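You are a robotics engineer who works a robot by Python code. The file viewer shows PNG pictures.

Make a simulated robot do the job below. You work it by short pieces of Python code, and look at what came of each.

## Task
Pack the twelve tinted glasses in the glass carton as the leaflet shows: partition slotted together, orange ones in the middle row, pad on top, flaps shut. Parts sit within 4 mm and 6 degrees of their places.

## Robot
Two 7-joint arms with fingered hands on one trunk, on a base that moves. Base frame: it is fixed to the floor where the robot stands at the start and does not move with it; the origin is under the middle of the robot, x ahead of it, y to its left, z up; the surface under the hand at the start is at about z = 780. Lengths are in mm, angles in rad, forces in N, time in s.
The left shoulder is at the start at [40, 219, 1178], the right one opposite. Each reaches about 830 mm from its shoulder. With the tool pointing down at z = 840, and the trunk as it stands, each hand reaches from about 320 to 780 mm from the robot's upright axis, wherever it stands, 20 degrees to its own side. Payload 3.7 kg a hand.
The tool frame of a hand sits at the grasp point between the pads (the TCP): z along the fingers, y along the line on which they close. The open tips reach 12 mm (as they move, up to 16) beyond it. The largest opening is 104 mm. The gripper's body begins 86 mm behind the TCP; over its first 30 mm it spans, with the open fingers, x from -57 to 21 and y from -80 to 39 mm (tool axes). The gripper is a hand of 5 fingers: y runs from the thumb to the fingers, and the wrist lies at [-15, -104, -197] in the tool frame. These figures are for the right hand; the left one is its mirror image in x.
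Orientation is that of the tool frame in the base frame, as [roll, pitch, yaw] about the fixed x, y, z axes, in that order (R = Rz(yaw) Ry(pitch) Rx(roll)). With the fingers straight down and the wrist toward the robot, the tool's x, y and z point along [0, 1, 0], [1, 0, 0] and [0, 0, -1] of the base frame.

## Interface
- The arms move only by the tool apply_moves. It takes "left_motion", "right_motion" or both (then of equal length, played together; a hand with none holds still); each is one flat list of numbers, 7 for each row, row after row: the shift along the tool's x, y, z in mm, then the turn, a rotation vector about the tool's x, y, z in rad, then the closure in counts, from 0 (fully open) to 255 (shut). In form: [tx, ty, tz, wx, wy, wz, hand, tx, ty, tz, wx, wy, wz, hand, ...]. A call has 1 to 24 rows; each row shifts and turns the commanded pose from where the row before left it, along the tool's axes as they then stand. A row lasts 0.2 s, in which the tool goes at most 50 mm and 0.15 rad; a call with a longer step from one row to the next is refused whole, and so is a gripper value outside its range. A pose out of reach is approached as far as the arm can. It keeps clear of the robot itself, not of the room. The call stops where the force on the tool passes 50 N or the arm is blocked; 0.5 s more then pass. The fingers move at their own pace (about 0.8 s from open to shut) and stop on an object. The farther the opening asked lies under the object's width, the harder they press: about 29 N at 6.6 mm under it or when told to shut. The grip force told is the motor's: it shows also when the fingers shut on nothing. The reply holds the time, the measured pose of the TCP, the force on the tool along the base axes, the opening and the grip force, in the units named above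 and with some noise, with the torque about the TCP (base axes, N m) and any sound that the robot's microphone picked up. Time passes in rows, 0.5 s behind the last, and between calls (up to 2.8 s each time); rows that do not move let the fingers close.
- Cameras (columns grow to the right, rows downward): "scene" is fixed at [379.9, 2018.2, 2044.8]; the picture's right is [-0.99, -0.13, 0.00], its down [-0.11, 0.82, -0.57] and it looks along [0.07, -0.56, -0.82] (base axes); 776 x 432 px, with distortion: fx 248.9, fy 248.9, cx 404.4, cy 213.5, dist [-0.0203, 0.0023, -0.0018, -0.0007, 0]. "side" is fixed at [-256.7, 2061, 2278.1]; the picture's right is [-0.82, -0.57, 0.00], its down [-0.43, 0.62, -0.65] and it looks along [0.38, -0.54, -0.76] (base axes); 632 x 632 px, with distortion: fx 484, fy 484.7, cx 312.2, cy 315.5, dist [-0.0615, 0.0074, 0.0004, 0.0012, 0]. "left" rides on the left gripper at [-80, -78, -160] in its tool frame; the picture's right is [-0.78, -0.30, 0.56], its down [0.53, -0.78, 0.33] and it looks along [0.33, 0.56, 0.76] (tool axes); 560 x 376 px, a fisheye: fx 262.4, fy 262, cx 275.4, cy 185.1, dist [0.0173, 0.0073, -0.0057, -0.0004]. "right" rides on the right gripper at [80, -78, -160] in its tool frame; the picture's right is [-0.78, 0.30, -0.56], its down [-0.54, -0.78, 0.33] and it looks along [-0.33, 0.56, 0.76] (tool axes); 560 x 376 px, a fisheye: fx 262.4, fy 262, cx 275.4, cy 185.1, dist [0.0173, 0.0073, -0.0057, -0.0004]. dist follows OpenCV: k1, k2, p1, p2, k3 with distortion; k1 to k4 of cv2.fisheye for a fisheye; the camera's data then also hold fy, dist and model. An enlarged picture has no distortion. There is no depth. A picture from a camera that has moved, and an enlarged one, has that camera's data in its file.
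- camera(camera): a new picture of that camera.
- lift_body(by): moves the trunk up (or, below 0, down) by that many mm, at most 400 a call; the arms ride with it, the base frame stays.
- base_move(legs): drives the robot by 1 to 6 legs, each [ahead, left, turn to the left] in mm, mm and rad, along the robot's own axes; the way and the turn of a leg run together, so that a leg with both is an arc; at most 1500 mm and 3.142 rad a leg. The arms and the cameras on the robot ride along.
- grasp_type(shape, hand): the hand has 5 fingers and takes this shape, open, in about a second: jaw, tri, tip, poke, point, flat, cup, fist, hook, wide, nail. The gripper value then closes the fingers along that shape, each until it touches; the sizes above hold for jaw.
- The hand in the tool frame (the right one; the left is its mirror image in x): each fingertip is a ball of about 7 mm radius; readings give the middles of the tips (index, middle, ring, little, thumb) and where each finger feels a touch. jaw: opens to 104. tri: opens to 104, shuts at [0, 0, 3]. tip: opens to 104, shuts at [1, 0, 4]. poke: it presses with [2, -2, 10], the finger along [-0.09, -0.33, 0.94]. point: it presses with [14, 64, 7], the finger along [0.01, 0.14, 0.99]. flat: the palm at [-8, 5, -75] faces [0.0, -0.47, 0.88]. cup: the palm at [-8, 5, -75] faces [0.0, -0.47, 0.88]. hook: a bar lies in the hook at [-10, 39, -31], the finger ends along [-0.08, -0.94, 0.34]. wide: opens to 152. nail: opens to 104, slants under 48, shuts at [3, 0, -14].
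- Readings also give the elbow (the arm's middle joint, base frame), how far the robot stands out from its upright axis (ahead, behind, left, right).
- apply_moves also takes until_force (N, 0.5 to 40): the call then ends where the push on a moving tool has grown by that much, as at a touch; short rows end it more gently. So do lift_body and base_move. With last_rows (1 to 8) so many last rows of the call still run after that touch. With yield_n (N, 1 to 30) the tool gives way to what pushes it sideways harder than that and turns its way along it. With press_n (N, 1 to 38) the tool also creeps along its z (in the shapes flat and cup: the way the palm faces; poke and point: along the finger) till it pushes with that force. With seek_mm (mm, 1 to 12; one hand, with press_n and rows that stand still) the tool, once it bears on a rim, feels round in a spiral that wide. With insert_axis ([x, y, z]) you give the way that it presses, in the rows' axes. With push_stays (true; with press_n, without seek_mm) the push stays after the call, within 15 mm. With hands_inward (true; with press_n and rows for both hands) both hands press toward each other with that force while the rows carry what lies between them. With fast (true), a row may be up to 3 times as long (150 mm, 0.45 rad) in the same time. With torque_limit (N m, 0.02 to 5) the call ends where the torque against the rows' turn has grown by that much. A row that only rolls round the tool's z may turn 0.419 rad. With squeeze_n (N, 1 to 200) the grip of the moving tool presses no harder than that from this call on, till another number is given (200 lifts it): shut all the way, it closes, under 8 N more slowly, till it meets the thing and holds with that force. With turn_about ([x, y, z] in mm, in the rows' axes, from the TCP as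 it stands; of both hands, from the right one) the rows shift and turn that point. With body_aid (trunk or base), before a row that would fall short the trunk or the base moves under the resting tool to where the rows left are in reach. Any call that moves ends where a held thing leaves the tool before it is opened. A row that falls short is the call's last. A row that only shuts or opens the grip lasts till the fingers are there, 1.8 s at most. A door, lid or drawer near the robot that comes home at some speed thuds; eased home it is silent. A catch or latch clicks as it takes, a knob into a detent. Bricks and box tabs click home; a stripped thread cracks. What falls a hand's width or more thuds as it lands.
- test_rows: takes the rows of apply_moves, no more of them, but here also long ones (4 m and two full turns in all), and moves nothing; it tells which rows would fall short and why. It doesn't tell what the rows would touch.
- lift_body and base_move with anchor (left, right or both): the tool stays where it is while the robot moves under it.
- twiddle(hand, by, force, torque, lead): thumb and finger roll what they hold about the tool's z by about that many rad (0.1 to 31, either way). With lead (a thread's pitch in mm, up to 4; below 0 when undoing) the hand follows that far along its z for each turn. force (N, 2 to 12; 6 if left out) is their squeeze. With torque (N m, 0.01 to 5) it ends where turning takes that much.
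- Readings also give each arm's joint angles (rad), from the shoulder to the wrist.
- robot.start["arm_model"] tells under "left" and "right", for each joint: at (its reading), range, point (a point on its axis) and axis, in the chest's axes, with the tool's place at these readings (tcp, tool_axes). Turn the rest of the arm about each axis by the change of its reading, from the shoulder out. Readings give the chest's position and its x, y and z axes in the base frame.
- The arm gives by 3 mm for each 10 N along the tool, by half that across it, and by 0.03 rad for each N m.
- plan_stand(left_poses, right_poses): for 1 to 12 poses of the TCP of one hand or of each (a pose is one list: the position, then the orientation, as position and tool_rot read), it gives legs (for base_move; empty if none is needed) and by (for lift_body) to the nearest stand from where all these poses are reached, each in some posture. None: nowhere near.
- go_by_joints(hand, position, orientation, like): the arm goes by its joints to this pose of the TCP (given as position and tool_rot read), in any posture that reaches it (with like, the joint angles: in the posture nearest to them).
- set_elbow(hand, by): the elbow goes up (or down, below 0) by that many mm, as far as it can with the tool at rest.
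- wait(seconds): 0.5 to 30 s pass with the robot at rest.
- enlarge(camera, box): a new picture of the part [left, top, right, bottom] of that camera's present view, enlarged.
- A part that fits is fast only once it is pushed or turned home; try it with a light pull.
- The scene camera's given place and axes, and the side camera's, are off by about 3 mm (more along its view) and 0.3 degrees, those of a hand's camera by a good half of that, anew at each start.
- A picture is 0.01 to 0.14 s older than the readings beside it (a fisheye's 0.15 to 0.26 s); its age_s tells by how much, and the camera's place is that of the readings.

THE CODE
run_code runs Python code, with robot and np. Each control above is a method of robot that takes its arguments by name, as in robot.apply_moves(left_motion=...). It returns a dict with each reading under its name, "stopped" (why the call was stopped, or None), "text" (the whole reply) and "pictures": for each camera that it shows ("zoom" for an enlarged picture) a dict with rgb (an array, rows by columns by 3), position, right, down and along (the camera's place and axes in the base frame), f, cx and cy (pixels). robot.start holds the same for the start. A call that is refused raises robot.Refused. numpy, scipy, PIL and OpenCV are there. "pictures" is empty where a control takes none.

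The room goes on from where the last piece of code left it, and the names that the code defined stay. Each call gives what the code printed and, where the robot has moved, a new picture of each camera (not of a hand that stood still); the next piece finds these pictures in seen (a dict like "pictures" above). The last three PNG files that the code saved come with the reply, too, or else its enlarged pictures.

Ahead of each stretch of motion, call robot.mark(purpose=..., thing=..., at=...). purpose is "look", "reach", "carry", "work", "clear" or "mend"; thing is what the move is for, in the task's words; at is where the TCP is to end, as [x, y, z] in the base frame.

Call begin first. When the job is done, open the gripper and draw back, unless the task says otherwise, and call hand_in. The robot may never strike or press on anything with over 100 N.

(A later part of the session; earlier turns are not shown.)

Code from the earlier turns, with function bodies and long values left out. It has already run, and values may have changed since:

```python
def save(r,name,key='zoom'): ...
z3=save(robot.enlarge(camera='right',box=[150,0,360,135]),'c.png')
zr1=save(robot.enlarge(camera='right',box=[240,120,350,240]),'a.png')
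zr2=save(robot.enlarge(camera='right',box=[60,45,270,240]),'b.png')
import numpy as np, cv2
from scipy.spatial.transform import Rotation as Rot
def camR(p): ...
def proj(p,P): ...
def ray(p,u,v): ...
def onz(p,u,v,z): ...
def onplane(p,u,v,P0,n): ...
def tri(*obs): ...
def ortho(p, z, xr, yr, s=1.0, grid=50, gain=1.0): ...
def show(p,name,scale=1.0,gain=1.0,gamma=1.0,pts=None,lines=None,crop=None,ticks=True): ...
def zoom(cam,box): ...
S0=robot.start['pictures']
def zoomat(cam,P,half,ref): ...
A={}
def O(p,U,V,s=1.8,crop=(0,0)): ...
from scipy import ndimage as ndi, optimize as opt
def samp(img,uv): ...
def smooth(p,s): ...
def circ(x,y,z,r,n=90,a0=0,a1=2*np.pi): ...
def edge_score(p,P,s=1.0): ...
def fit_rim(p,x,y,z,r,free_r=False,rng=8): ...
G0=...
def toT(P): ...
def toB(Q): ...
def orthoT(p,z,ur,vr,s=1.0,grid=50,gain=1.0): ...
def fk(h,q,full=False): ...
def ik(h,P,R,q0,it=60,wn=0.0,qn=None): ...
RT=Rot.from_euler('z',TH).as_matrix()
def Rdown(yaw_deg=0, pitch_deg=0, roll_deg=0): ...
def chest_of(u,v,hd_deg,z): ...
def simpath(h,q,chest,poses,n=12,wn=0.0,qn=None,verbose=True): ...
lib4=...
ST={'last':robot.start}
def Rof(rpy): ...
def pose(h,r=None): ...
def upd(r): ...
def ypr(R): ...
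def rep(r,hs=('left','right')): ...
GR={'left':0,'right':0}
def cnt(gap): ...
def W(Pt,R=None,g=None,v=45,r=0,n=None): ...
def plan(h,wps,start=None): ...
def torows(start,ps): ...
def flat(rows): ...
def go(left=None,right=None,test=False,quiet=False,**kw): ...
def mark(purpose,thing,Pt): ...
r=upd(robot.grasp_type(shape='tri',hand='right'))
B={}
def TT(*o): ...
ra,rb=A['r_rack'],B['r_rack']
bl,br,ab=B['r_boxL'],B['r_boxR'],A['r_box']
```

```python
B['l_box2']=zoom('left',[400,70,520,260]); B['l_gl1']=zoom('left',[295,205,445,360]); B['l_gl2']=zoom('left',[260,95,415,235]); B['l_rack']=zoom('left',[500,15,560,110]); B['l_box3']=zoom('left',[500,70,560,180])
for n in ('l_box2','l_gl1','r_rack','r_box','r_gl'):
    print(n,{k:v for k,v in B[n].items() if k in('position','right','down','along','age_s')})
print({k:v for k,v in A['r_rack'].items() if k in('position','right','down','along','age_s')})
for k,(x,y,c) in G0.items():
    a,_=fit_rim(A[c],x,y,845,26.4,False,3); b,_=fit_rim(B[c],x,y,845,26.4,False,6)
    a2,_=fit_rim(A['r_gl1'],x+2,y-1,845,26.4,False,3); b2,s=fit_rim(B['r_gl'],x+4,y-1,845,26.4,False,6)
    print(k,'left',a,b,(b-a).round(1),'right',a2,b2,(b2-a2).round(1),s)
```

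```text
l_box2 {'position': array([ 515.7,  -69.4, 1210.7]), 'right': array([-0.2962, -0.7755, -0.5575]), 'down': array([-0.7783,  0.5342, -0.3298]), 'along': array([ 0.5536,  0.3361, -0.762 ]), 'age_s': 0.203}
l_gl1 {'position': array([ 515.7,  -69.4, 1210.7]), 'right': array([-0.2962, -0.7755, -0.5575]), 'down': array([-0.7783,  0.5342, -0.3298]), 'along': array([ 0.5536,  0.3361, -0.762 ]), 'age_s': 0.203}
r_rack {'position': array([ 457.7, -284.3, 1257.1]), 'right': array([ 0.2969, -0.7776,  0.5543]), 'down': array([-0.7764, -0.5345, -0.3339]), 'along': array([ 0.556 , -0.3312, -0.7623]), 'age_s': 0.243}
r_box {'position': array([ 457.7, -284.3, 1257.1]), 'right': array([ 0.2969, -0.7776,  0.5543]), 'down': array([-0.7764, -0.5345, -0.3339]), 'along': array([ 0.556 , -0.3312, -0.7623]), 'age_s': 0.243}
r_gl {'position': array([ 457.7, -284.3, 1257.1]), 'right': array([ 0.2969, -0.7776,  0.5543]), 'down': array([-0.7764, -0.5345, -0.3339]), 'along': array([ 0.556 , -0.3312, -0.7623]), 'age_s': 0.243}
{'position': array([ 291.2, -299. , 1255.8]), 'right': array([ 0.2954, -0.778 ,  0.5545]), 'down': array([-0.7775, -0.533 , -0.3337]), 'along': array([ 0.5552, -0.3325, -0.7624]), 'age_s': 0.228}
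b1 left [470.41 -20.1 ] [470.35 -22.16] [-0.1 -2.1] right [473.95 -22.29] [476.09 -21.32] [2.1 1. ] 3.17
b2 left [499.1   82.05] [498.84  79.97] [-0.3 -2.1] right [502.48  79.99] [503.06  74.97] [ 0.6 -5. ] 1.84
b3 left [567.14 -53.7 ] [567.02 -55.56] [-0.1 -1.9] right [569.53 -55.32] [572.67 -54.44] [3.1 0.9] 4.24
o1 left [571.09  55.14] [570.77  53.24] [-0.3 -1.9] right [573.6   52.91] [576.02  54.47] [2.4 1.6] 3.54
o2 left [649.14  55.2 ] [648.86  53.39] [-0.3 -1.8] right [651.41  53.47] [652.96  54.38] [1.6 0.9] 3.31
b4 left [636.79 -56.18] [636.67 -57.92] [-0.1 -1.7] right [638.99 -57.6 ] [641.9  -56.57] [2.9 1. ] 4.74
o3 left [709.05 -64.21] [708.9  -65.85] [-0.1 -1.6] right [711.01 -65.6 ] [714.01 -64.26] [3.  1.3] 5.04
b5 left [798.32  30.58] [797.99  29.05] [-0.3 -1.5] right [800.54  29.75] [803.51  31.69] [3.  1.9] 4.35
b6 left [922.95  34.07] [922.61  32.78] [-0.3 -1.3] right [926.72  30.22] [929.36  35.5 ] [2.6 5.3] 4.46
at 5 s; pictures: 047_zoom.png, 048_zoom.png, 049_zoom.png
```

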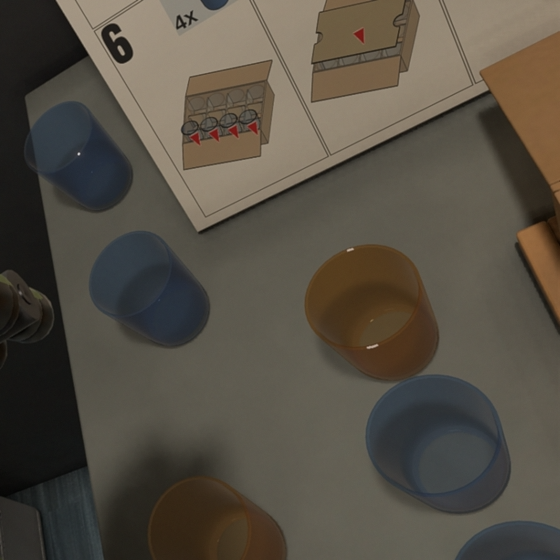

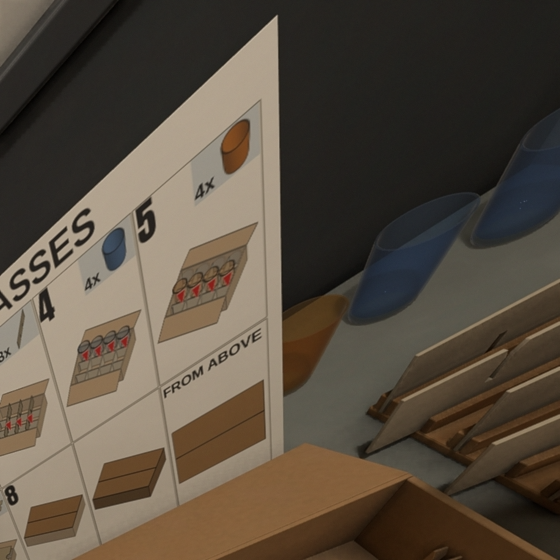

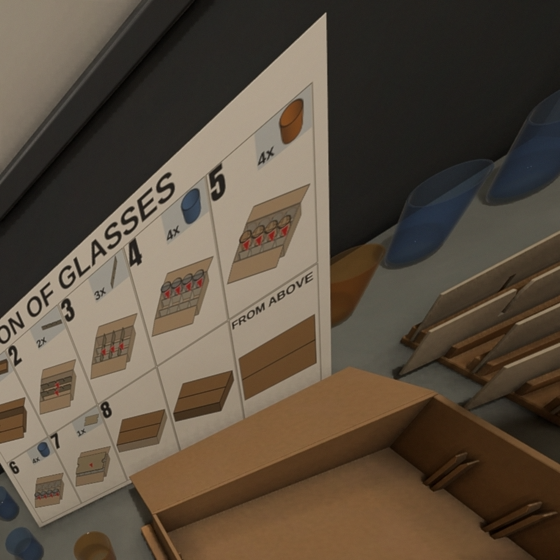

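```python
for i in range(4):
    p=robot.camera(camera='right')['pictures']['right']; print(p['position'],p['along'],p['age_s'])
print(seen['right']['position'], seen['right']['along'])
P,R=pose('right'); print(P+R@np.array([80,-78,-160]))
P,R=pose('right',robot.start); print(P+R@np.array([80,-78,-160]), S0['right']['position'])
P,R=pose('left',robot.start); print(P+R@np.array([-80,-78,-160]), S0['left']['position'])
P,R=pose('left'); print(P+R@np.array([-80,-78,-160]), seen['left']['position'])
print(R.T@camR(seen['left']).T, Rof(robot.start['left_tool_rot']).T@camR(S0['left']).T)
```

```text
[ 457.7 -284.3 1257.1] [ 0.556  -0.3312 -0.7623] 0.243
[ 457.7 -284.3 1257.1] [ 0.556  -0.3312 -0.7623] 0.243
[ 457.7 -284.3 1257.1] [ 0.556  -0.3312 -0.7623] 0.243
[ 457.7 -284.3 1257.1] [ 0.556  -0.3312 -0.7623] 0.243
[ 457.7 -284.3 1257.1] [ 0.556  -0.3312 -0.7623]
[ 456.25909979 -283.53648916 1257.53887314]
[ 291.65909979 -298.63648916 1256.73887314] [ 291.2 -299.  1255.8]
[ 512.03211125  -68.89121741 1211.46370386] [ 512.3  -67.2 1210.8]
[ 515.53211125  -69.09121741 1212.56370386] [ 515.7  -69.4 1210.7]
[[-0.77604711  0.53533348  0.33342006]
 [-0.29703674 -0.77661376  0.55555399]
 [ 0.55634527  0.33209807  0.76170258]] [[-0.77617001  0.53623835  0.33167537]
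 [-0.29784207 -0.77545939  0.55673408]
 [ 0.55574294  0.33333342  0.76160266]]
at 5 s; pictures: none, as the robot has not moved
```

```python
mark('reach','long partition strip',[96,-252,831])
r=go(right=[W([96,-252,930],Rdown(),cnt(24),r=40),W([96,-252,866],v=25)])
print(r['right_fingertips'])
def zt(cam,Pt,half):
    ref=robot.camera(camera=cam)['pictures'][cam]
    return zoomat(cam,toB(np.array(Pt,float)),half,ref)
c1=zt('right',[96,-235,840],75); show(c1,'a.png',1.8,gain=1.8)
c1w=zt('right',[110,-200,830],150)
```

```text
stopped: None | t 7.6 | base [163.7, 15.7, -0.0] chest [166.9, 11.2, 1179.1]
  right: T [  95.8 -251.9  867.9] ypr [ 0.06  0.15 -0.06] F [0.0, 0.2, 0.0] gap 22.9 grip 0.0 elbow [-298. -278. 1006.] q [ 0.11  0.96  0.17  1.58  0.88 -1.18  0.11]
[[8.2, 19.1, 3.7], [-9.1, 19.0, 3.9], [-24.9, -7.8, -54.9], [-36.9, -7.5, -62.5], [-0.2, -20.3, 2.2]]
at 8 s; pictures: scene, right, side, a.png
```

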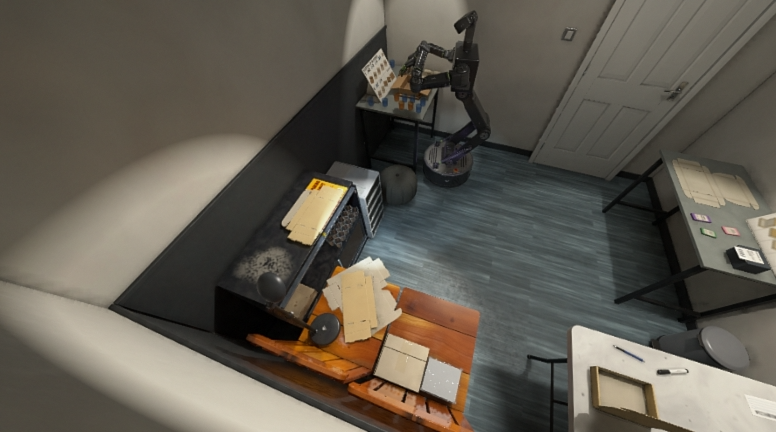

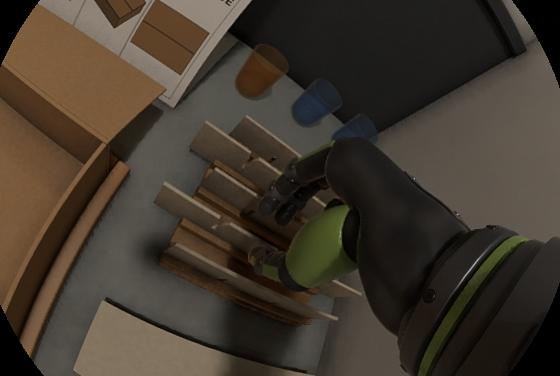

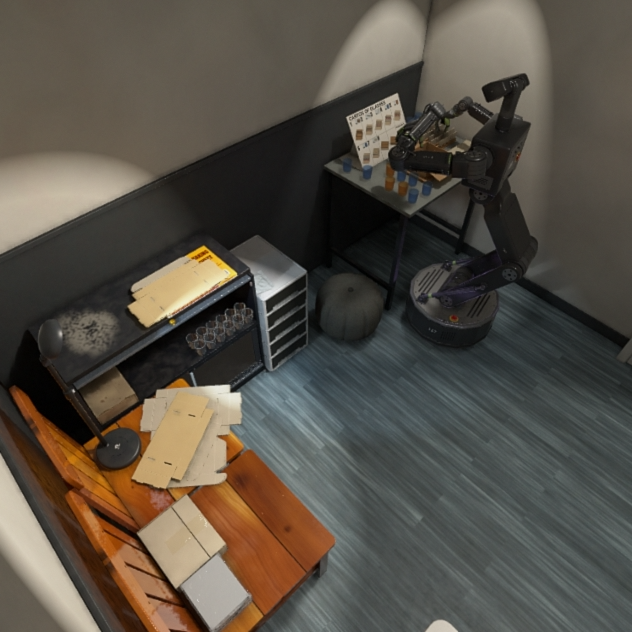

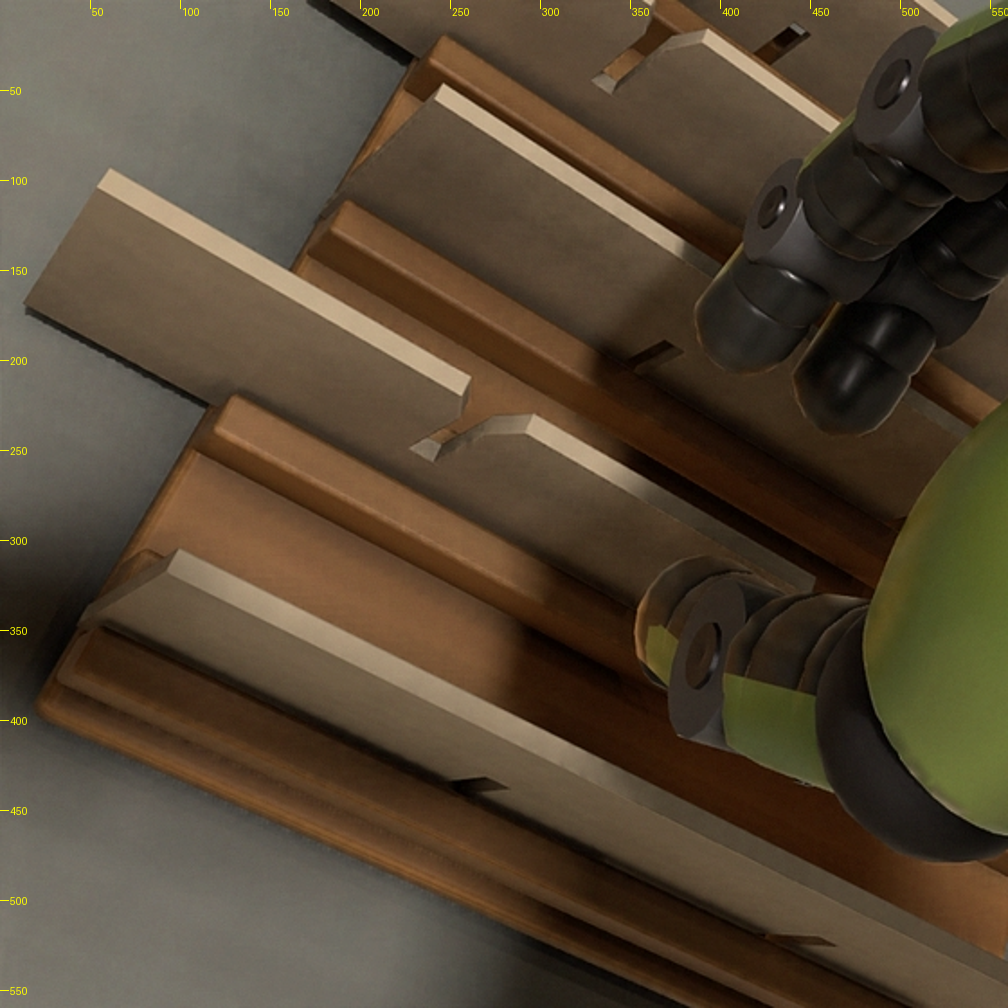

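```python
print('L1',TT(O(ra,307,346),O(rb,212,349),O(c1,103,178),O(A['l_rack'],874,796)))
print('L1 (right only)',TT(O(ra,307,346),O(rb,212,349),O(c1,103,178)))
print('S2',TT(O(ra,540,344),O(rb,408,311),O(c1,439,92)))
print('S1',TT(O(ra,335,626),O(rb,228,594),O(c1,173,562)))
print('L1bot',TT(O(ra,141,485),O(rb,96,409),O(c1,24,302)))
for z in (839,841): print(z,[toT(onz(*O(c1,*q),z)).round(1) for q in [(110,168),(96,187),(470,378),(463,395),(534,414),(526,433),(173,562),(1000,985)]])
c2=zoom('right',[295,245,385,335]); show(c2,'a.png',1.8,gain=2)
c3=zoom('right',[180,100,290,190]); show(c3,'b.png',1.8,gain=1.8)
c4=zoom('right',[225,30,395,160]); show(c4,'c.png',1.8,gain=1.8)
```

```text
L1 (array([  97.2, -168.7,  837.8]), [1.3, 2.4, 2.7, 3.5])
L1 (right only) (array([ 104. , -169.4,  828.7]), [0.2, 0.1, 0.1])
S2 (array([ 143.8, -200.5,  825.3]), [0.8, 0.6, 0.9])
S1 (array([  66. , -199.7,  830.3]), [0.8, 0.8, 1.5])
L1bot (array([ 102.2, -169.4,  777.7]), [0.1, 0.2, 0.2])
839 [array([ 101.1, -169.7,  839. ]), array([  98. , -169.7,  839. ]), array([ 101.1, -221.5,  839. ]), array([  98.6, -221.6,  839. ]), array([ 101.3, -231.6,  839. ]), array([  98.4, -231.7,  839. ]), array([  63.3, -199.8,  839. ]), array([  62.2, -329.5,  839. ])]
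841 [array([ 100.2, -169.7,  841. ]), array([  97.2, -169.7,  841. ]), array([ 100.3, -221. ,  841. ]), array([  97.7, -221.1,  841. ]), array([ 100.4, -231. ,  841. ]), array([  97.5, -231.1,  841. ]), array([  62.8, -199.5,  841. ]), array([  61.8, -327.9,  841. ])]
at 8 s; pictures: a.png, b.png, c.png
```

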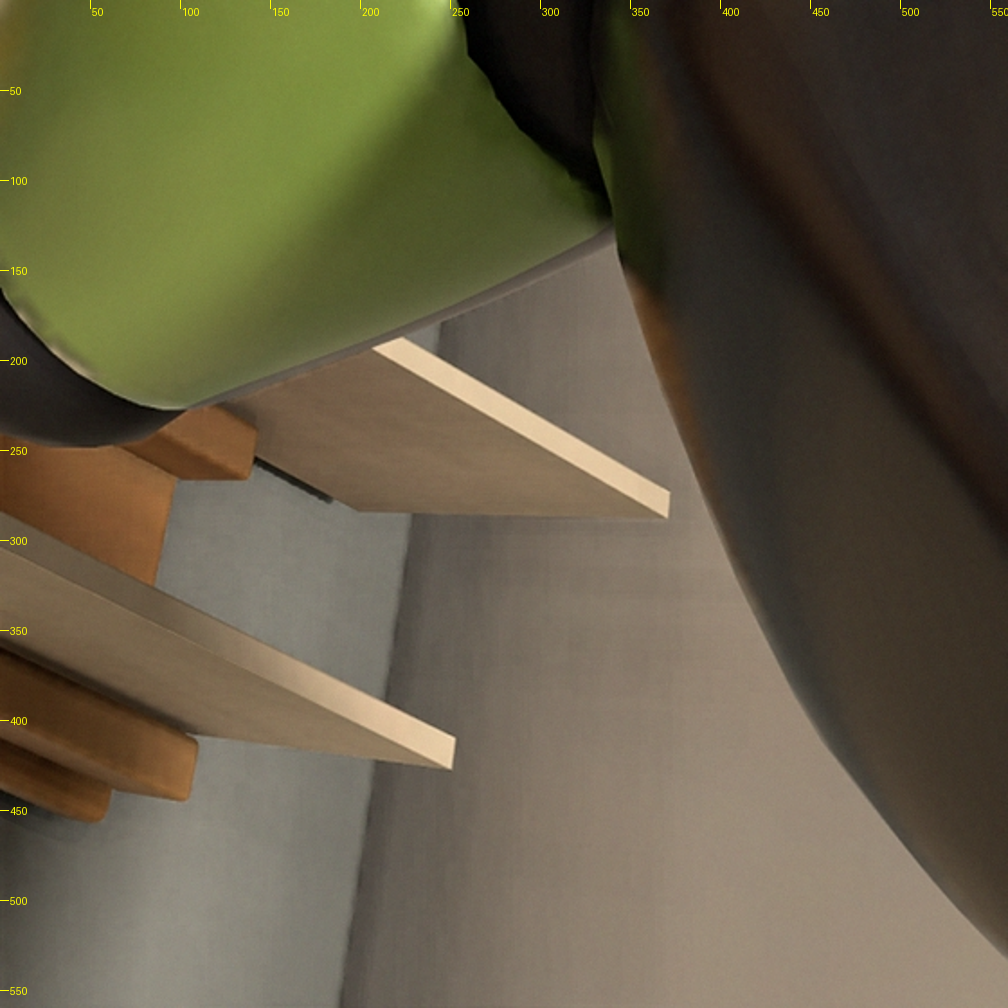

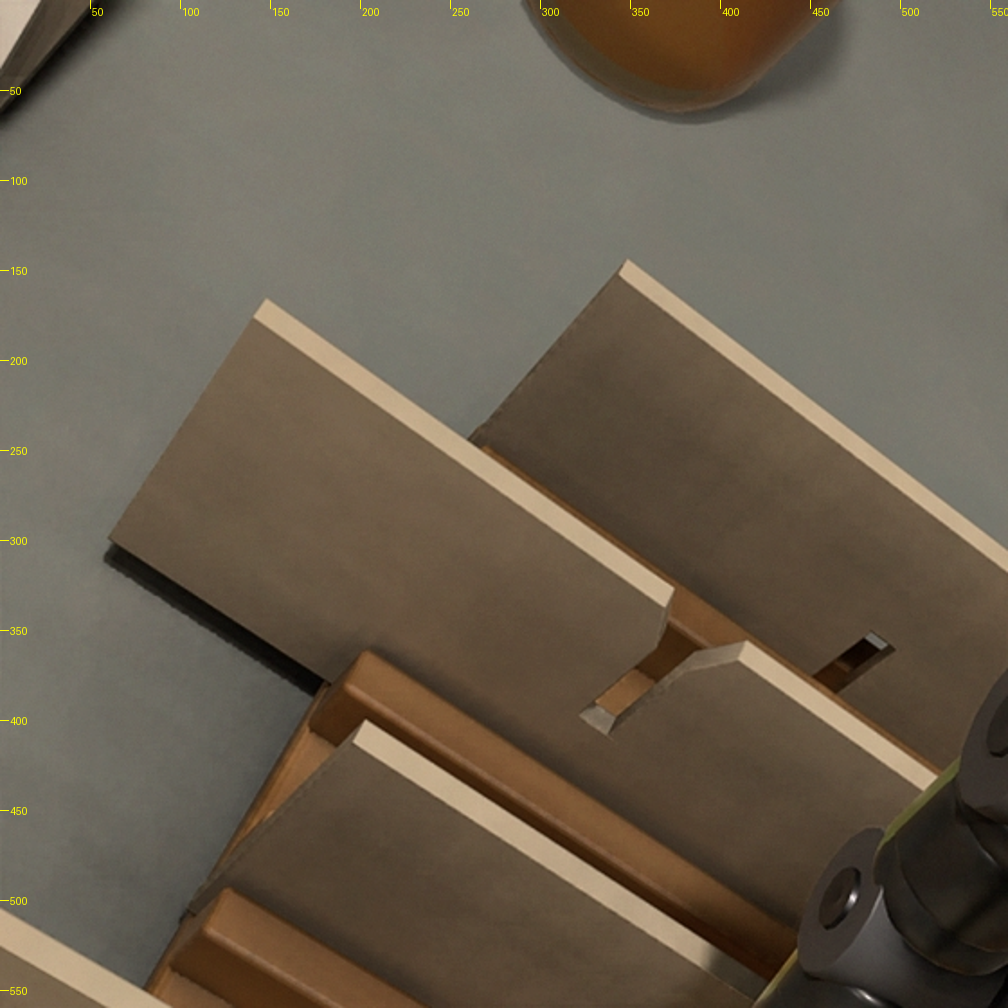

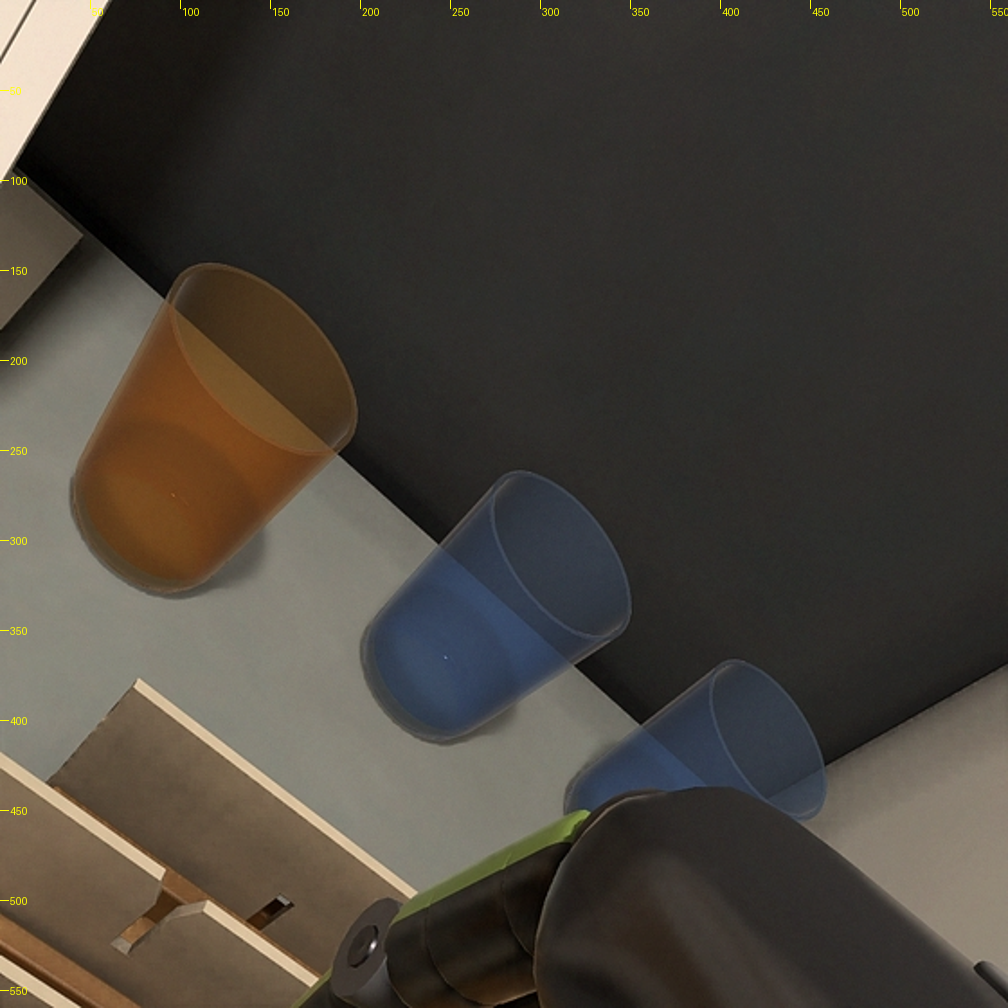

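```python
c5=zoom('right',[60,60,190,190]); show(c5,'a.png',1.8,gain=1.6)
c6=zoom('right',[60,240,200,376]); show(c6,'b.png',1.8,gain=1.6)
show(B['r_box'],'c.png',1.8,gain=1.6)
```

```text
at 8 s; pictures: a.png, b.png, c.png
```

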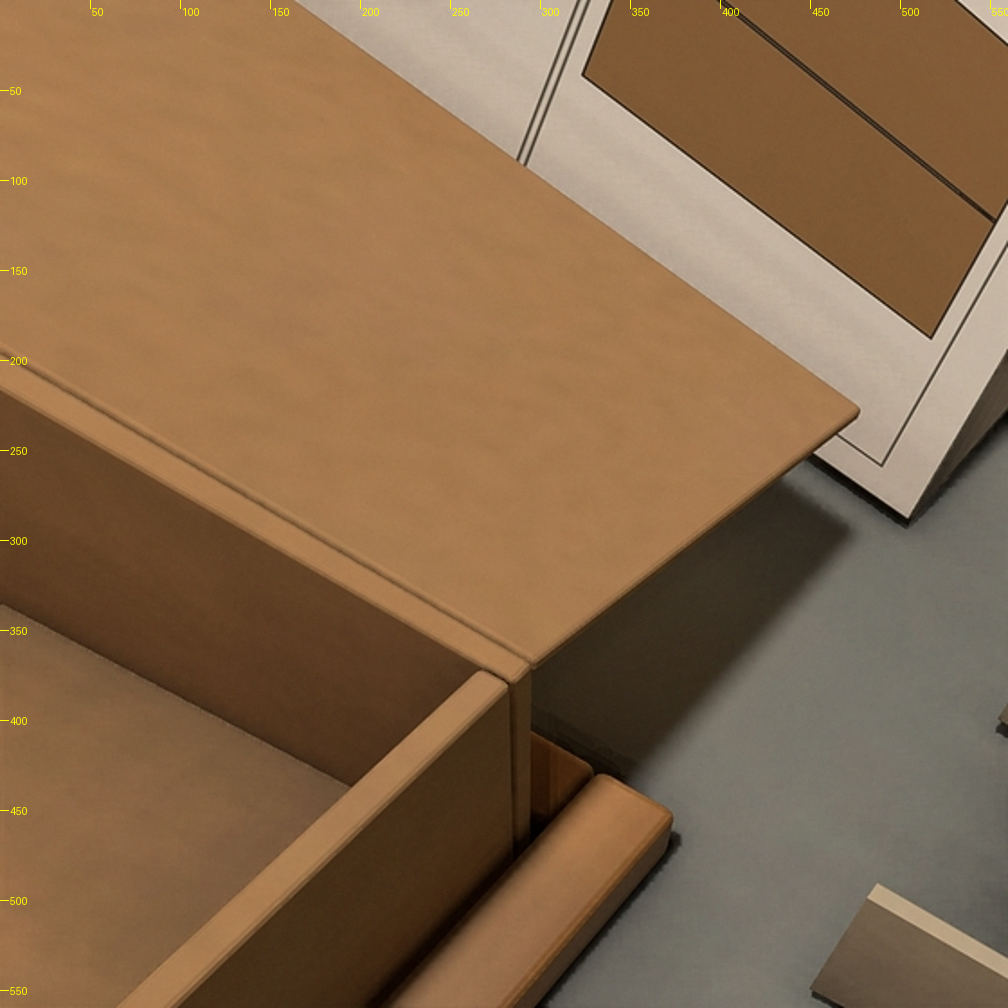

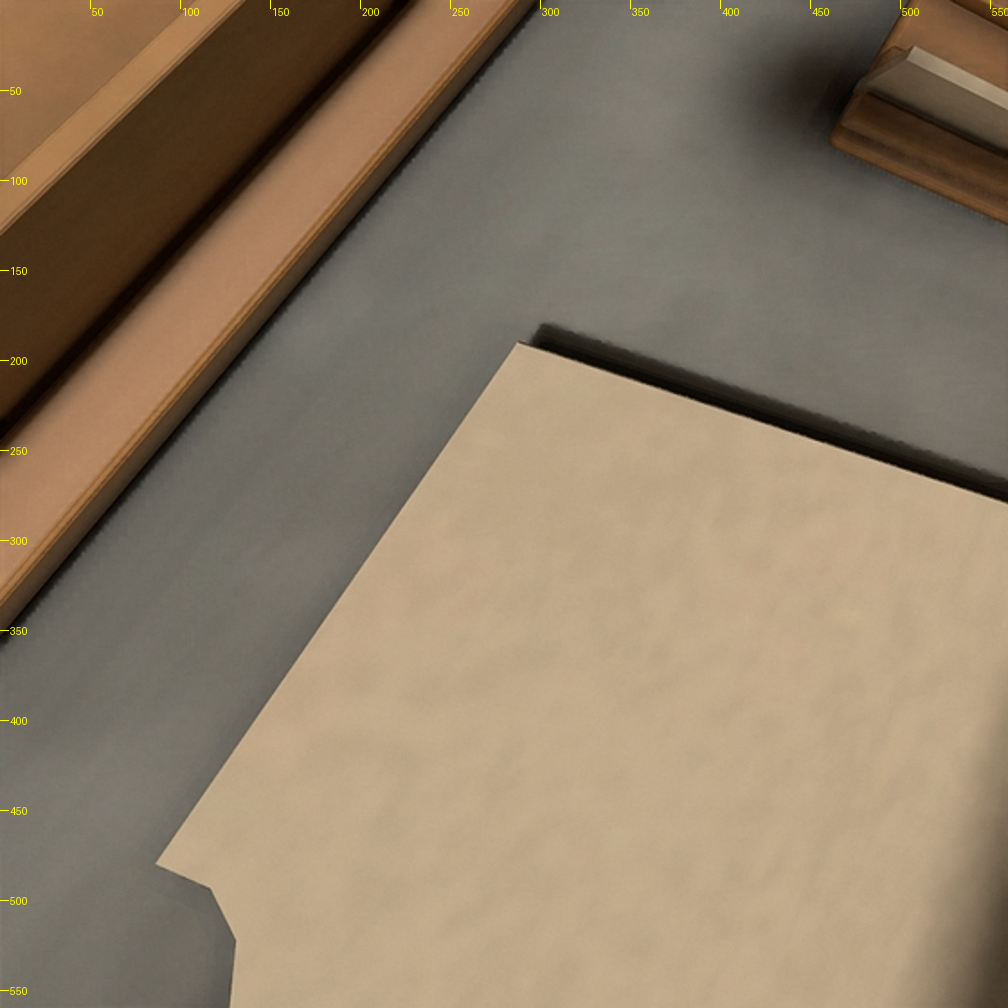

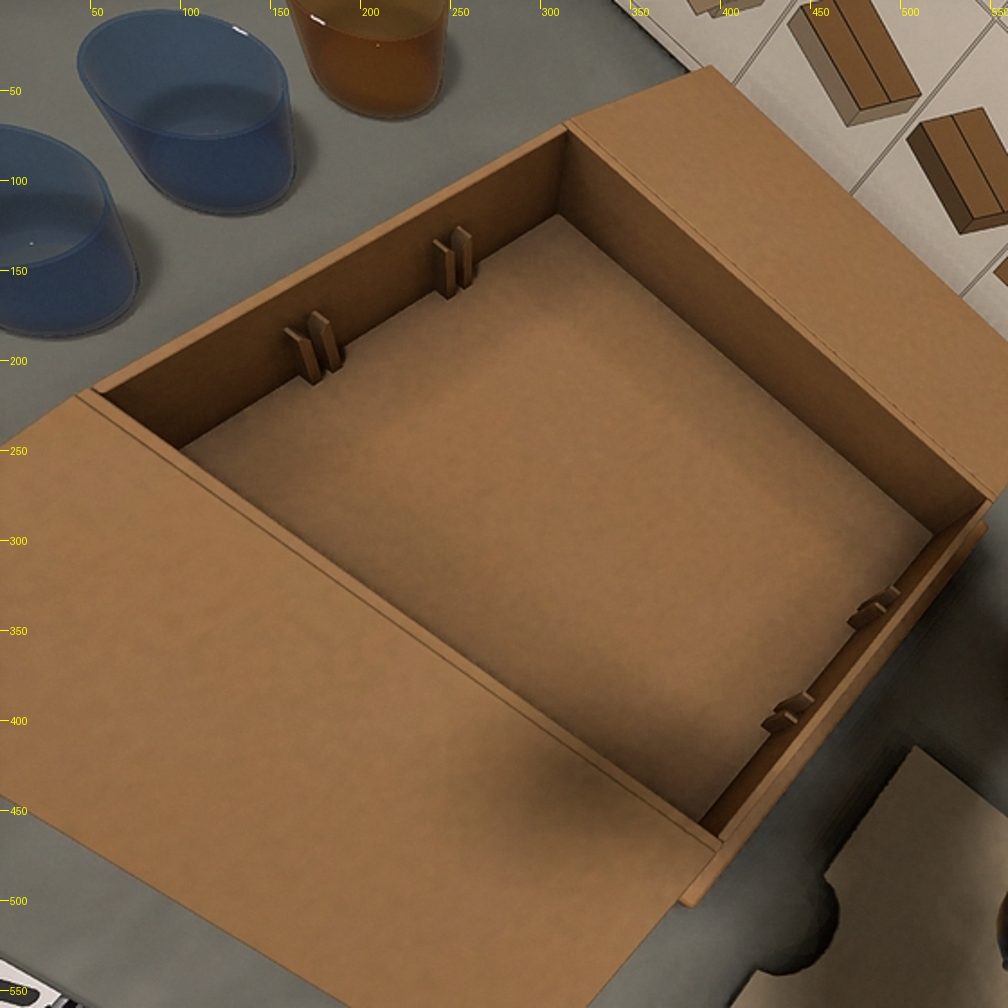

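```python
lib5=r'''
OBS=[]  # (point name, cam, (pic,u,v))
def ob(name,cam,o): OBS.append((name,cam,o))
def vkey(p): return tuple(np.round(p['position'],1))
MOUNT={'left':np.zeros(6),'right':np.zeros(6),'scene':np.zeros(6),'side':np.zeros(6)}; VIEW={}; PTS={}
def corr(p,cam,d=None):
    R=camR(p); m=MOUNT[cam]+(VIEW.get(vkey(p),0) if d is None else d)
    q={k:v for k,v in p.items()}; q['position']=np.asarray(p['position'])+R.T@m[:3]
    R2=Rot.from_rotvec(m[3:]).as_matrix().T@R; q['right'],q['down'],q['along']=R2
    return q
def BA(extra=None,verbose=True):
    from scipy.sparse import lil_matrix
    names=sorted({o[0] for o in OBS}); names=[n for n in names if len({vkey(o[2][0]) for o in OBS if o[0]==n})>1]
    obs=[o for o in OBS if o[0] in names]; views=sorted({vkey(o[2][0]) for o in obs}); cams=sorted({o[1] for o in obs})
    X0=np.array([tri(*[o[2] for o in obs if o[0]==n])[0] for n in names])
    ip=np.array([names.index(o[0]) for o in obs]); iv=np.array([views.index(vkey(o[2][0])) for o in obs]); ic=np.array([cams.index(o[1]) for o in obs])
    Rs=np.array([camR(o[2][0]) for o in obs]); Ps=np.array([o[2][0]['position'] for o in obs],float)
    ds=np.array([camR(o[2][0])@ray(*o[2])[1] for o in obs]); fixed=np.array([o[1] in('scene','side') for o in obs])
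    vfix=np.array([any(o[1] in('scene','side') and vkey(o[2][0])==v for o in obs) for v in views])
    sig=np.where(fixed,0.0004,0.0006)
    sv=np.array([.7]*3+[.0012]*3); sc=np.array([([3,3,5]+[.005]*3 if c in('scene','side') else [1.3]*3+[.0025]*3) for c in cams])
    nP,nV,nC=len(names),len(views),len(cams)
    def un(x): return x[:3*nP].reshape(-1,3),x[3*nP:3*nP+6*nV].reshape(-1,6)*sv*np.where(vfix,1e-3,1)[:,None],x[3*nP+6*nV:].reshape(-1,6)*sc
    def res(x):
        X,V,C=un(x); m=V[iv]+C[ic]
        c=np.einsum('nij,nj->ni',Rs,X[ip]-Ps)-m[:,:3]; c=Rot.from_rotvec(-m[:,3:]).apply(c); c/=np.linalg.norm(c,axis=1)[:,None]
        e=((c-ds)/sig[:,None]).ravel(); e=np.sign(e)*np.sqrt(2*4*(np.sqrt(1+e*e/4)-1))
        ex=extra({n:toT(X[i]) for i,n in enumerate(names)}) if extra else []
        return np.concatenate([e,x[3*nP:],ex])
    s=opt.least_squares(res,np.concatenate([X0.ravel(),np.zeros(6*(nV+nC))]),method='lm')
    X,V,C=un(s.x); cov=np.linalg.inv(s.jac.T@s.jac); sd=np.sqrt(np.diag(cov))
    for i,c in enumerate(cams): MOUNT[c]=C[i]
    for i,v in enumerate(views): VIEW[v]=V[i]
    e=np.linalg.norm(s.fun[:3*len(obs)].reshape(-1,3),axis=1)
    for i,n in enumerate(names):
        PTS[n]=toT(X[i])
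        if verbose: print(f'{n:8s}',PTS[n].round(1),'sd',sd[3*i:3*i+3].round(1),'res',e[ip==i].round(1))
    for i,c in enumerate(cams): print(c,C[i][:3].round(1),(C[i][3:]*1000).round(1))
    if verbose:
        for i,v in enumerate(views): print(v,V[i][:3].round(1),(V[i][3:]*1000).round(1))
'''
open('lib5.py','w').write(lib5); exec(lib5)
R_,L_='right','left'
lr=A['l_rack']
for n,lst in {
 'S3':[(R_,O(ra,716,101)),(R_,O(rb,558,74)),(L_,O(lr,739,641)),(R_,O(c3,623,267))],
 'L2':[(R_,O(ra,508,92)),(R_,O(rb,387,96)),(L_,O(lr,715,719)),(R_,O(c3,260,307))],
 'S2':[(R_,O(ra,540,344)),(R_,O(rb,408,311)),(L_,O(lr,901,704)),(R_,O(c3,359,730))],
 'L1':[(R_,O(ra,307,346)),(R_,O(rb,212,349)),(L_,O(lr,874,796)),(R_,O(c1,103,178))],
 'S1':[(R_,O(ra,335,626)),(R_,O(rb,228,594)),(R_,O(c1,173,562))],
 'L1b':[(R_,O(ra,141,485)),(R_,O(rb,96,409)),(R_,O(c1,24,302))],
 'L2b':[(R_,O(ra,343,233)),(R_,O(rb,268,170)),(R_,O(c3,108,538))],
 'L2s1':[(R_,O(ra,721,310)),(R_,O(rb,557,252)),(R_,O(c3,671,596)),(L_,O(lr,899,631))],
 'FL':[(R_,O(ab,555,202)),(R_,O(bl,875,280)),(L_,O(A['l_box2'],165,437)),('scene',O(A['sc_box'],291,402,1.5))],
 'NL':[(R_,O(ab,176,373)),(R_,O(bl,167,681)),(L_,O(A['l_box2'],423,902)),('scene',O(A['sc_box'],614,462,1.5))],
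 'FR':[(R_,O(ra,81,77)),(R_,O(br,875,86)),(L_,O(lr,722,861)),(R_,O(c5,484,671)),('scene',O(A['sc_box'],432,183,1.5))],
 'NR':[(R_,O(ab,724,851)),(R_,O(br,272,841)),('scene',O(A['sc_box'],742,238,1.5))],
 'fFL':[(R_,O(ab,523,311)),(R_,O(bl,858,408))],
 'fFR':[(R_,O(br,757,165)),(L_,O(A['l_box2'],968,206)),('scene',O(A['sc_box'],432,311,1.5))],
 'flapFL':[(R_,O(ab,672,169)),(R_,O(B['r_box'],711,65)),(L_,O(A['l_box2'],75,310)),('scene',O(A['sc_box'],126,418,1.5))],
 'flapFR':[(R_,O(c5,859,409)),(L_,O(lr,543,797)),(R_,O(zr2,559,283,1))],
 'padFL':[(R_,O(A['r_pad'],512,54)),(R_,O(br,716,637)),(R_,O(c6,518,342))],
 'padn1':[(R_,O(A['r_pad'],416,171)),(R_,O(br,508,931)),(R_,O(c6,155,863))],
 'padNL':[(R_,O(A['r_pad'],229,405)),(R_,O(B['r_pad'],85,664))],
 'leafBR':[(R_,O(c5,908,517)),(R_,O(zr1,128,45,1))],
 'leafTR':[(L_,O(lr,490,34)),(R_,O(z3,517,258,1))],
 'leafBL':[(L_,O(A['l_gl2'],353,411)),(R_,O(A['r_gl1'],827,733))],
 'tabNL':[(L_,O(A['l_gl1'],124,893)),(R_,O(A['r_gl1'],94,723))],
 'rib1':[(R_,O(ab,321,373)),(R_,O(bl,468,603))],'rib2':[(R_,O(ab,341,360)),(R_,O(bl,508,573))],
 'rib3':[(R_,O(ab,441,310)),(R_,O(bl,693,465))],'rib4':[(R_,O(ab,461,299)),(R_,O(bl,724,441))],
}.items():
    for cam,o in lst: ob(n,cam,o)
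def extra(P):
    e=[(P[k][2]-P['L1'][2])/0.5 for k in('S1','S2','S3','L2','L2s1')]+[(P[k][2]-P['FL'][2])/0.5 for k in('NL','FR','NR')]
    e+=[(P['fFL'][2]-P['fFR'][2])/.5]+list((P['fFL'][:2]-P['FL'][:2])/.5)+list((P['fFR'][:2]-P['FR'][:2])/.5)+[(P['L1'][1]-P['L1b'][1])/.3,(P['L2'][1]-P['L2b'][1])/.3]
    return e
BA(extra)
```

```text
FL       [ 87.9 116.6 853.6] sd [1.3 1.2 1.3] res [1.1 1.6 0.4 0.1]
FR       [  88.6 -116.5  853.9] sd [1.2 1.1 1.3] res [0.5 2.  1.1 1.  0.6]
L1       [  95.8 -168.9  839.3] sd [1.2 1.2 1.4] res [0.3 0.1 2.4 0.9]
L1b      [  94.6 -169.1  788.9] sd [1.3 1.2 1.6] res [0.9 0.4 0.3]
L2       [ 167.5 -168.6  839.4] sd [1.4 1.2 1.4] res [0.2 0.2 1.7 0.5]
L2b      [ 165.1 -168.7  790.7] sd [1.6 1.3 1.9] res [0.2 1.3 0.6]
L2s1     [ 167.7 -219.8  839.5] sd [1.4 1.3 1.4] res [0.8 1.3 0.9 2.6]
NL       [-85.3 116.7 853.3] sd [1.1 1.1 1.3] res [1.  1.7 0.6 0.2]
NR       [ -84.4 -117.4  853.4] sd [1.1 1.1 1.4] res [0.7 0.7 0.7]
S1       [  59.9 -198.7  839.3] sd [1.2 1.2 1.4] res [1.2 0.7 0.7]
S2       [ 132.  -198.2  839.3] sd [1.3 1.2 1.4] res [0.4 0.5 0.5 0.2]
S3       [ 203.5 -197.9  839.2] sd [1.5 1.3 1.4] res [0.6 0.4 0.4 0.4]
fFL      [ 87.9 116.5 785.4] sd [1.3 1.2 1.5] res [1.2 0.9]
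fFR      [  88.7 -116.4  785.5] sd [1.3 1.2 1.5] res [0.3 0.1 0.4]
flapFL   [177.5 120.  831.6] sd [1.4 1.2 1.4] res [0.7 0.6 0.6 0.7]
flapFR   [ 178.  -119.5  832.4] sd [1.4 1.2 1.4] res [0.9 0.9 9.6]
leafBL   [202.2 290.9 781.6] sd [2.2 1.4 2.2] res [0.6 0.9]
leafBR   [ 202.9 -127.9  781.7] sd [2.  1.3 2.2] res [0.2 0.5]
leafTR   [ 343.8 -126.5 1048. ] sd [1.8 1.4 1.3] res [0.2 0.2]
padFL    [  -3.  -170.5  800.3] sd [1.2 1.2 1.4] res [0.8 0.  0.3]
padNL    [-172.  -170.8  802.3] sd [1.2 1.2 1.8] res [0.1 0.1]
padn1    [ -67.9 -170.6  800.4] sd [1.2 1.1 1.4] res [0.8 0.5 0.2]
rib1     [-33.4 109.9 827.3] sd [1.3 1.2 1.9] res [0.2 0.2]
rib2     [-22.2 111.9 825.3] sd [1.4 1.2 1.9] res [0.2 0.2]
rib3     [ 26.8 111.4 826. ] sd [1.5 1.3 2. ] res [1.1 0.9]
rib4     [ 36.5 111.5 827.7] sd [1.5 1.3 2. ] res [0.5 0.4]
tabNL    [-212.8  397.6  778.3] sd [1.4 1.8 1.9] res [0.3 0.4]
left [ 0.1 -1.8  1. ] [ 2.4 -0.9 -0.8]
right [-1.   1.4 -1.6] [-0.7  2.2 -1.3]
scene [ 1.  -0.6  1.2] [2.6 4.5 2.6]
(np.float64(291.2), np.float64(-299.0), np.float64(1255.8)) [ 1.2 -0.6  0. ] [ 1.8  0.6 -0.5]
(np.float64(379.9), np.float64(2018.2), np.float64(2044.8)) [ 0. -0.  0.] [0. 0. 0.]
(np.float64(457.7), np.float64(-284.3), np.float64(1257.1)) [ 0.2  0.4 -1.2] [-1.4  0.6  0.6]
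(np.float64(512.3), np.float64(-67.2), np.float64(1210.8)) [ 0.  -0.5  0.3] [ 0.5 -0.2 -0.2]
(np.float64(574.7), np.float64(-424.9), np.float64(1028.6)) [-1.7  0.6  0.8] [-0.5 -0.7 -0.4]
at 8 s; pictures: none, as the robot has not moved
```

```python
cc1,cc2=corr(c1,'right'),corr(c2,'right')
print('L1 ends',toT(onz(*O(cc1,103,178),839.3)).round(1),toT(onz(*O(cc2,669,504),839.3)).round(1))
print('S1 ends',toT(onz(*O(cc1,173,562),839.3)).round(1),toT(onz(*O(cc2,454,752),839.3)).round(1))
print('L1 slot',[toT(onplane(*O(cc1,*q),toB([94.3,0,0]),RT[:,0])).round(1) for q in [(463,395),(526,433),(411,448),(434,461),(461,415),(486,433)]])
print('S1 slots',[toT(onplane(*O(cc1,*q),toB([58.2,0,0]),RT[:,0])).round(1) for q in [(484,777),(508,789),(817,937),(836,946)]])
r=go(right=[W([96.2,-254,829],v=13)],until_force=6)
r=go(right=[W([96.2,-254,829],g=255,n=3),W([96.2,-254,829],n=1)],squeeze_n=18) if not r['stopped'] else r
print(r['text'])
```

```text
L1 ends [  95.7 -169.   839.3] [  97.1 -399.3  839.3]
S1 ends [  59.9 -198.8  839.3] [  61.2 -370.2  839.3]
L1 slot [array([  94.3, -220.1,  840.6]), array([  94.3, -230.1,  840.2]), array([  94.3, -223.3,  814.7]), array([  94.3, -227.2,  814.7]), array([  94.3, -222.6,  834.5]), array([  94.3, -227.1,  833.4])]
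S1 slots [array([  58.2, -251.9,  817.7]), array([  58.2, -255.8,  817.5]), array([  58.2, -309.3,  818.9]), array([  58.2, -312.8,  819.1])]
stopped: None | t 9.7 | base [163.7, 15.7, -0.0] chest [166.0, 11.7, 1179.2]
   right_touch [None, [-8.9, 41.1, -7.1], None, None, None]
  right: T [  96.2 -255.2  830.5] ypr [ 0.    0.26 -0.06] F [-2.2, 0.2, 2.5] gap 22.4 grip 0.0 elbow [-301. -274.  990.] q [ 0.09  0.92  0.15  1.52  0.85 -1.09  0.07]
stopped: None | t 11.3 | base [163.7, 15.7, -0.0] chest [167.0, 11.3, 1179.1]
   right_touch [[8.2, 3.9, 3.2], [-9.0, 3.5, 2.4], None, None, [0.8, 1.0, 1.1]]
  right: T [  97.9 -253.6  826.8] ypr [ 0.06  0.15 -0.06] F [1.1, 0.0, 0.8] gap 6.8 grip 18.2 elbow [-302. -270.  991.] q [ 0.09  0.91  0.14  1.51  0.85 -1.09  0.07]
clock: 11.3
left_position: [592.6, 10.7, 1052.0]
left_tool_rot: [-3.14, -0.002, 1.573]
left_ft_force: [0.0, -0.7, -0.2]
left_torque: [-0.01, 0.02, -0.05]
left_finger_gap: 103.5
left_finger_force: 0.2
left_shape: jaw
left_fingertips: [[-6.0, 57.5, 2.6], [11.7, 59.9, 4.6], [28.6, 60.3, 0.3], [43.5, 57.3, -19.0], [-0.3, -59.0, 3.0]]
left_joint angles: [1.393, 0.253, -1.145, 2.032, 0.871, -2.002, 1.442]
left_elbow: [511.7, 296.3, 1131.0]
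right_position: [636.7, -519.0, 826.8]
right_tool_rot: [3.139, 0.001, 1.372]
right_ft_force: [1.1, 0.0, 0.8]
right_torque: [-0.01, -0.04, 0.06]
right_finger_gap: 6.8
right_finger_force: 18.2
right_shape: tri
right_fingertips: [[8.2, 8.0, 3.2], [-9.2, 8.0, 3.4], [-25.2, -6.8, -64.2], [-35.8, -7.2, -69.3], [1.1, -3.9, -0.1]]
right_touch: [[8.2, 3.9, 3.2], [-9.0, 3.5, 2.4], -, -, [0.8, 1.0, 1.1]]
right_joint angles: [0.094, 0.913, 0.14, 1.513, 0.846, -1.089, 0.07]
right_elbow: [241.5, -455.8, 990.6]
right joints allow a turn about the tool's z of: [2.618, -1.396]
trunk travel left (down, up): [-416.0, 55.0]
robot x, y, heading: [163.7, 15.7, -0.0]
stands out: [520.0, 332.0, 346.0, 599.0]
chest position: [167.0, 11.3, 1179.1]
chest axes: [[1.0, 0.0, -0.0018], [0.0, 1.0, 0.002], [0.0018, -0.002, 1.0]]
at 11 s; pictures: scene, right, side
```

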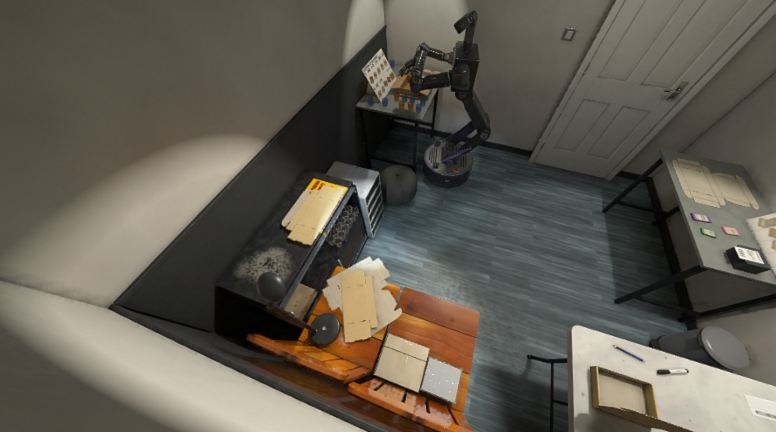

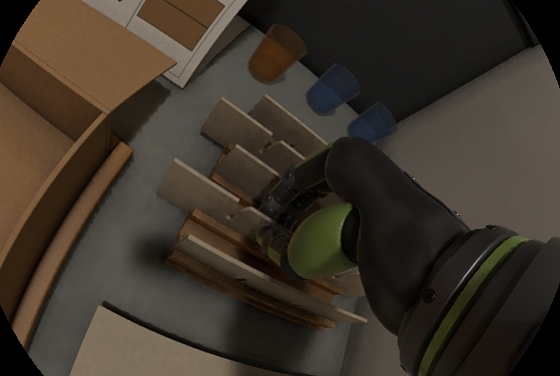

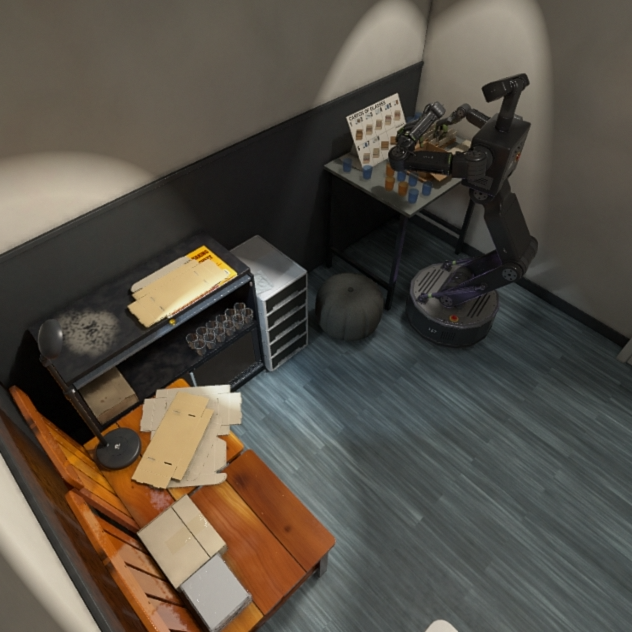

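```python
lib6=r'''
CAMOFF={'left':np.array([-80,-78,-160.]),'right':np.array([80,-78,-160.])}
EST={h:pose(h) for h in('left','right')}
CAMREL={h:Rof(robot.start[h+'_tool_rot']).T@camR(robot.start['pictures'][h]).T for h in('left','right')}
def meas(h,r):
    P,R=pose(h,r); p=r.get('pictures',{}).get(h)
    if p is not None: P=0.5*(P+p['position']-R@CAMOFF[h])
    return P,R
def blend(a,b,k): return a[0]+(b[0]-a[0])*k, a[1]@Rot.from_rotvec(Rot.from_matrix(a[1].T@b[1]).as_rotvec()*k).as_matrix()
def resync(r,hs=('left','right')):
    upd(r)
    for h in hs: EST[h]=meas(h,r)
    return r
def go(left=None,right=None,test=False,quiet=False,k=0.4,**kw):
    rows={}; pl={}
    for h,w in (('left',left),('right',right)):
        if w is not None: pl[h]=plan(h,w,EST[h]); rows[h]=torows(EST[h],pl[h])
    n=max(len(v) for v in rows.values())
    for h in rows:
        rows[h]+=[[0]*6+[rows[h][-1][6]]]*(n-len(rows[h])); pl[h]+=[pl[h][-1]]*(n-len(pl[h]))
    if test:
        t=robot.test_rows(**{h+'_motion':flat(rows[h][:24]) for h in rows}); print(n,'rows;',t['text']); return t
    nb=int(np.ceil(n/24)); cuts=np.linspace(0,n,nb+1).round().astype(int)
    for a,b in zip(cuts[:-1],cuts[1:]):
        r=upd(robot.apply_moves(**{h+'_motion':flat(rows[h][a:b]) for h in rows},**kw))
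        for h in rows:
            GR[h]=rows[h][b-1][6]; m=meas(h,r); c=pl[h][b-1][:2]
            EST[h]=m if (r['stopped'] or np.linalg.norm(m[0]-c[0])>6 or 'press_n' in kw or 'yield_n' in kw) else blend(c,m,k)
        if r['stopped']: break
    if not quiet:
        rep(r,tuple(rows))
        for h in rows: print('   est',h,toT(EST[h][0]).round(1),ypr(EST[h][1]))
    return r
def here(h): return toT(EST[h][0])
def zc(cam,box): return corr(zoom(cam,box),cam)
def zt(cam,Pt,half):
    ref=robot.camera(camera=cam)['pictures'][cam]
    return zoomat(cam,toB(np.array(Pt,float)),half,ref)
'''
open('lib6.py','w').write(lib6); exec(lib6)
EST['right']=(toB([96.9,-253.9,827.4]),Rdown(0,0.15,-0.05))
d0=zt('right',[96,-215,825],75)
mark('carry','long partition strip',[28,30,823])
r=go(right=[W([96.9,-253.9,850],v=10,r=5),W([96.9,-253.9,925],v=30,r=25),W([28,30,925],v=45,r=20),W([28,30,900],v=15)])
print(r['right_fingertips'])
```

```text
stopped: None | t 15.1 | base [163.7, 15.7, -0.0] chest [168.0, 12.7, 1179.3]
   right_touch [[7.7, 4.0, 2.8], [-9.7, 3.6, 2.3], None, None, [1.2, 0.6, 1.1]]
  right: T [ 28.   30.1 900.1] ypr [ 0.06  0.09 -0.06] F [0.4, 0.2, -0.5] gap 5.6 grip 18.7 elbow [-232. -187.  951.] q [ 0.42  0.65 -0.41  2.17  0.38 -1.72  0.79]
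   est right [ 28.  30. 900.] [ 0.02  0.13 -0.05]
[[7.3, 8.8, 4.2], [-8.9, 6.8, 3.3], [-25.4, -3.8, -66.0], [-36.6, -4.3, -70.7], [1.1, -3.8, 0.7]]
at 15 s; pictures: scene, right, side, 069_zoom.png
```

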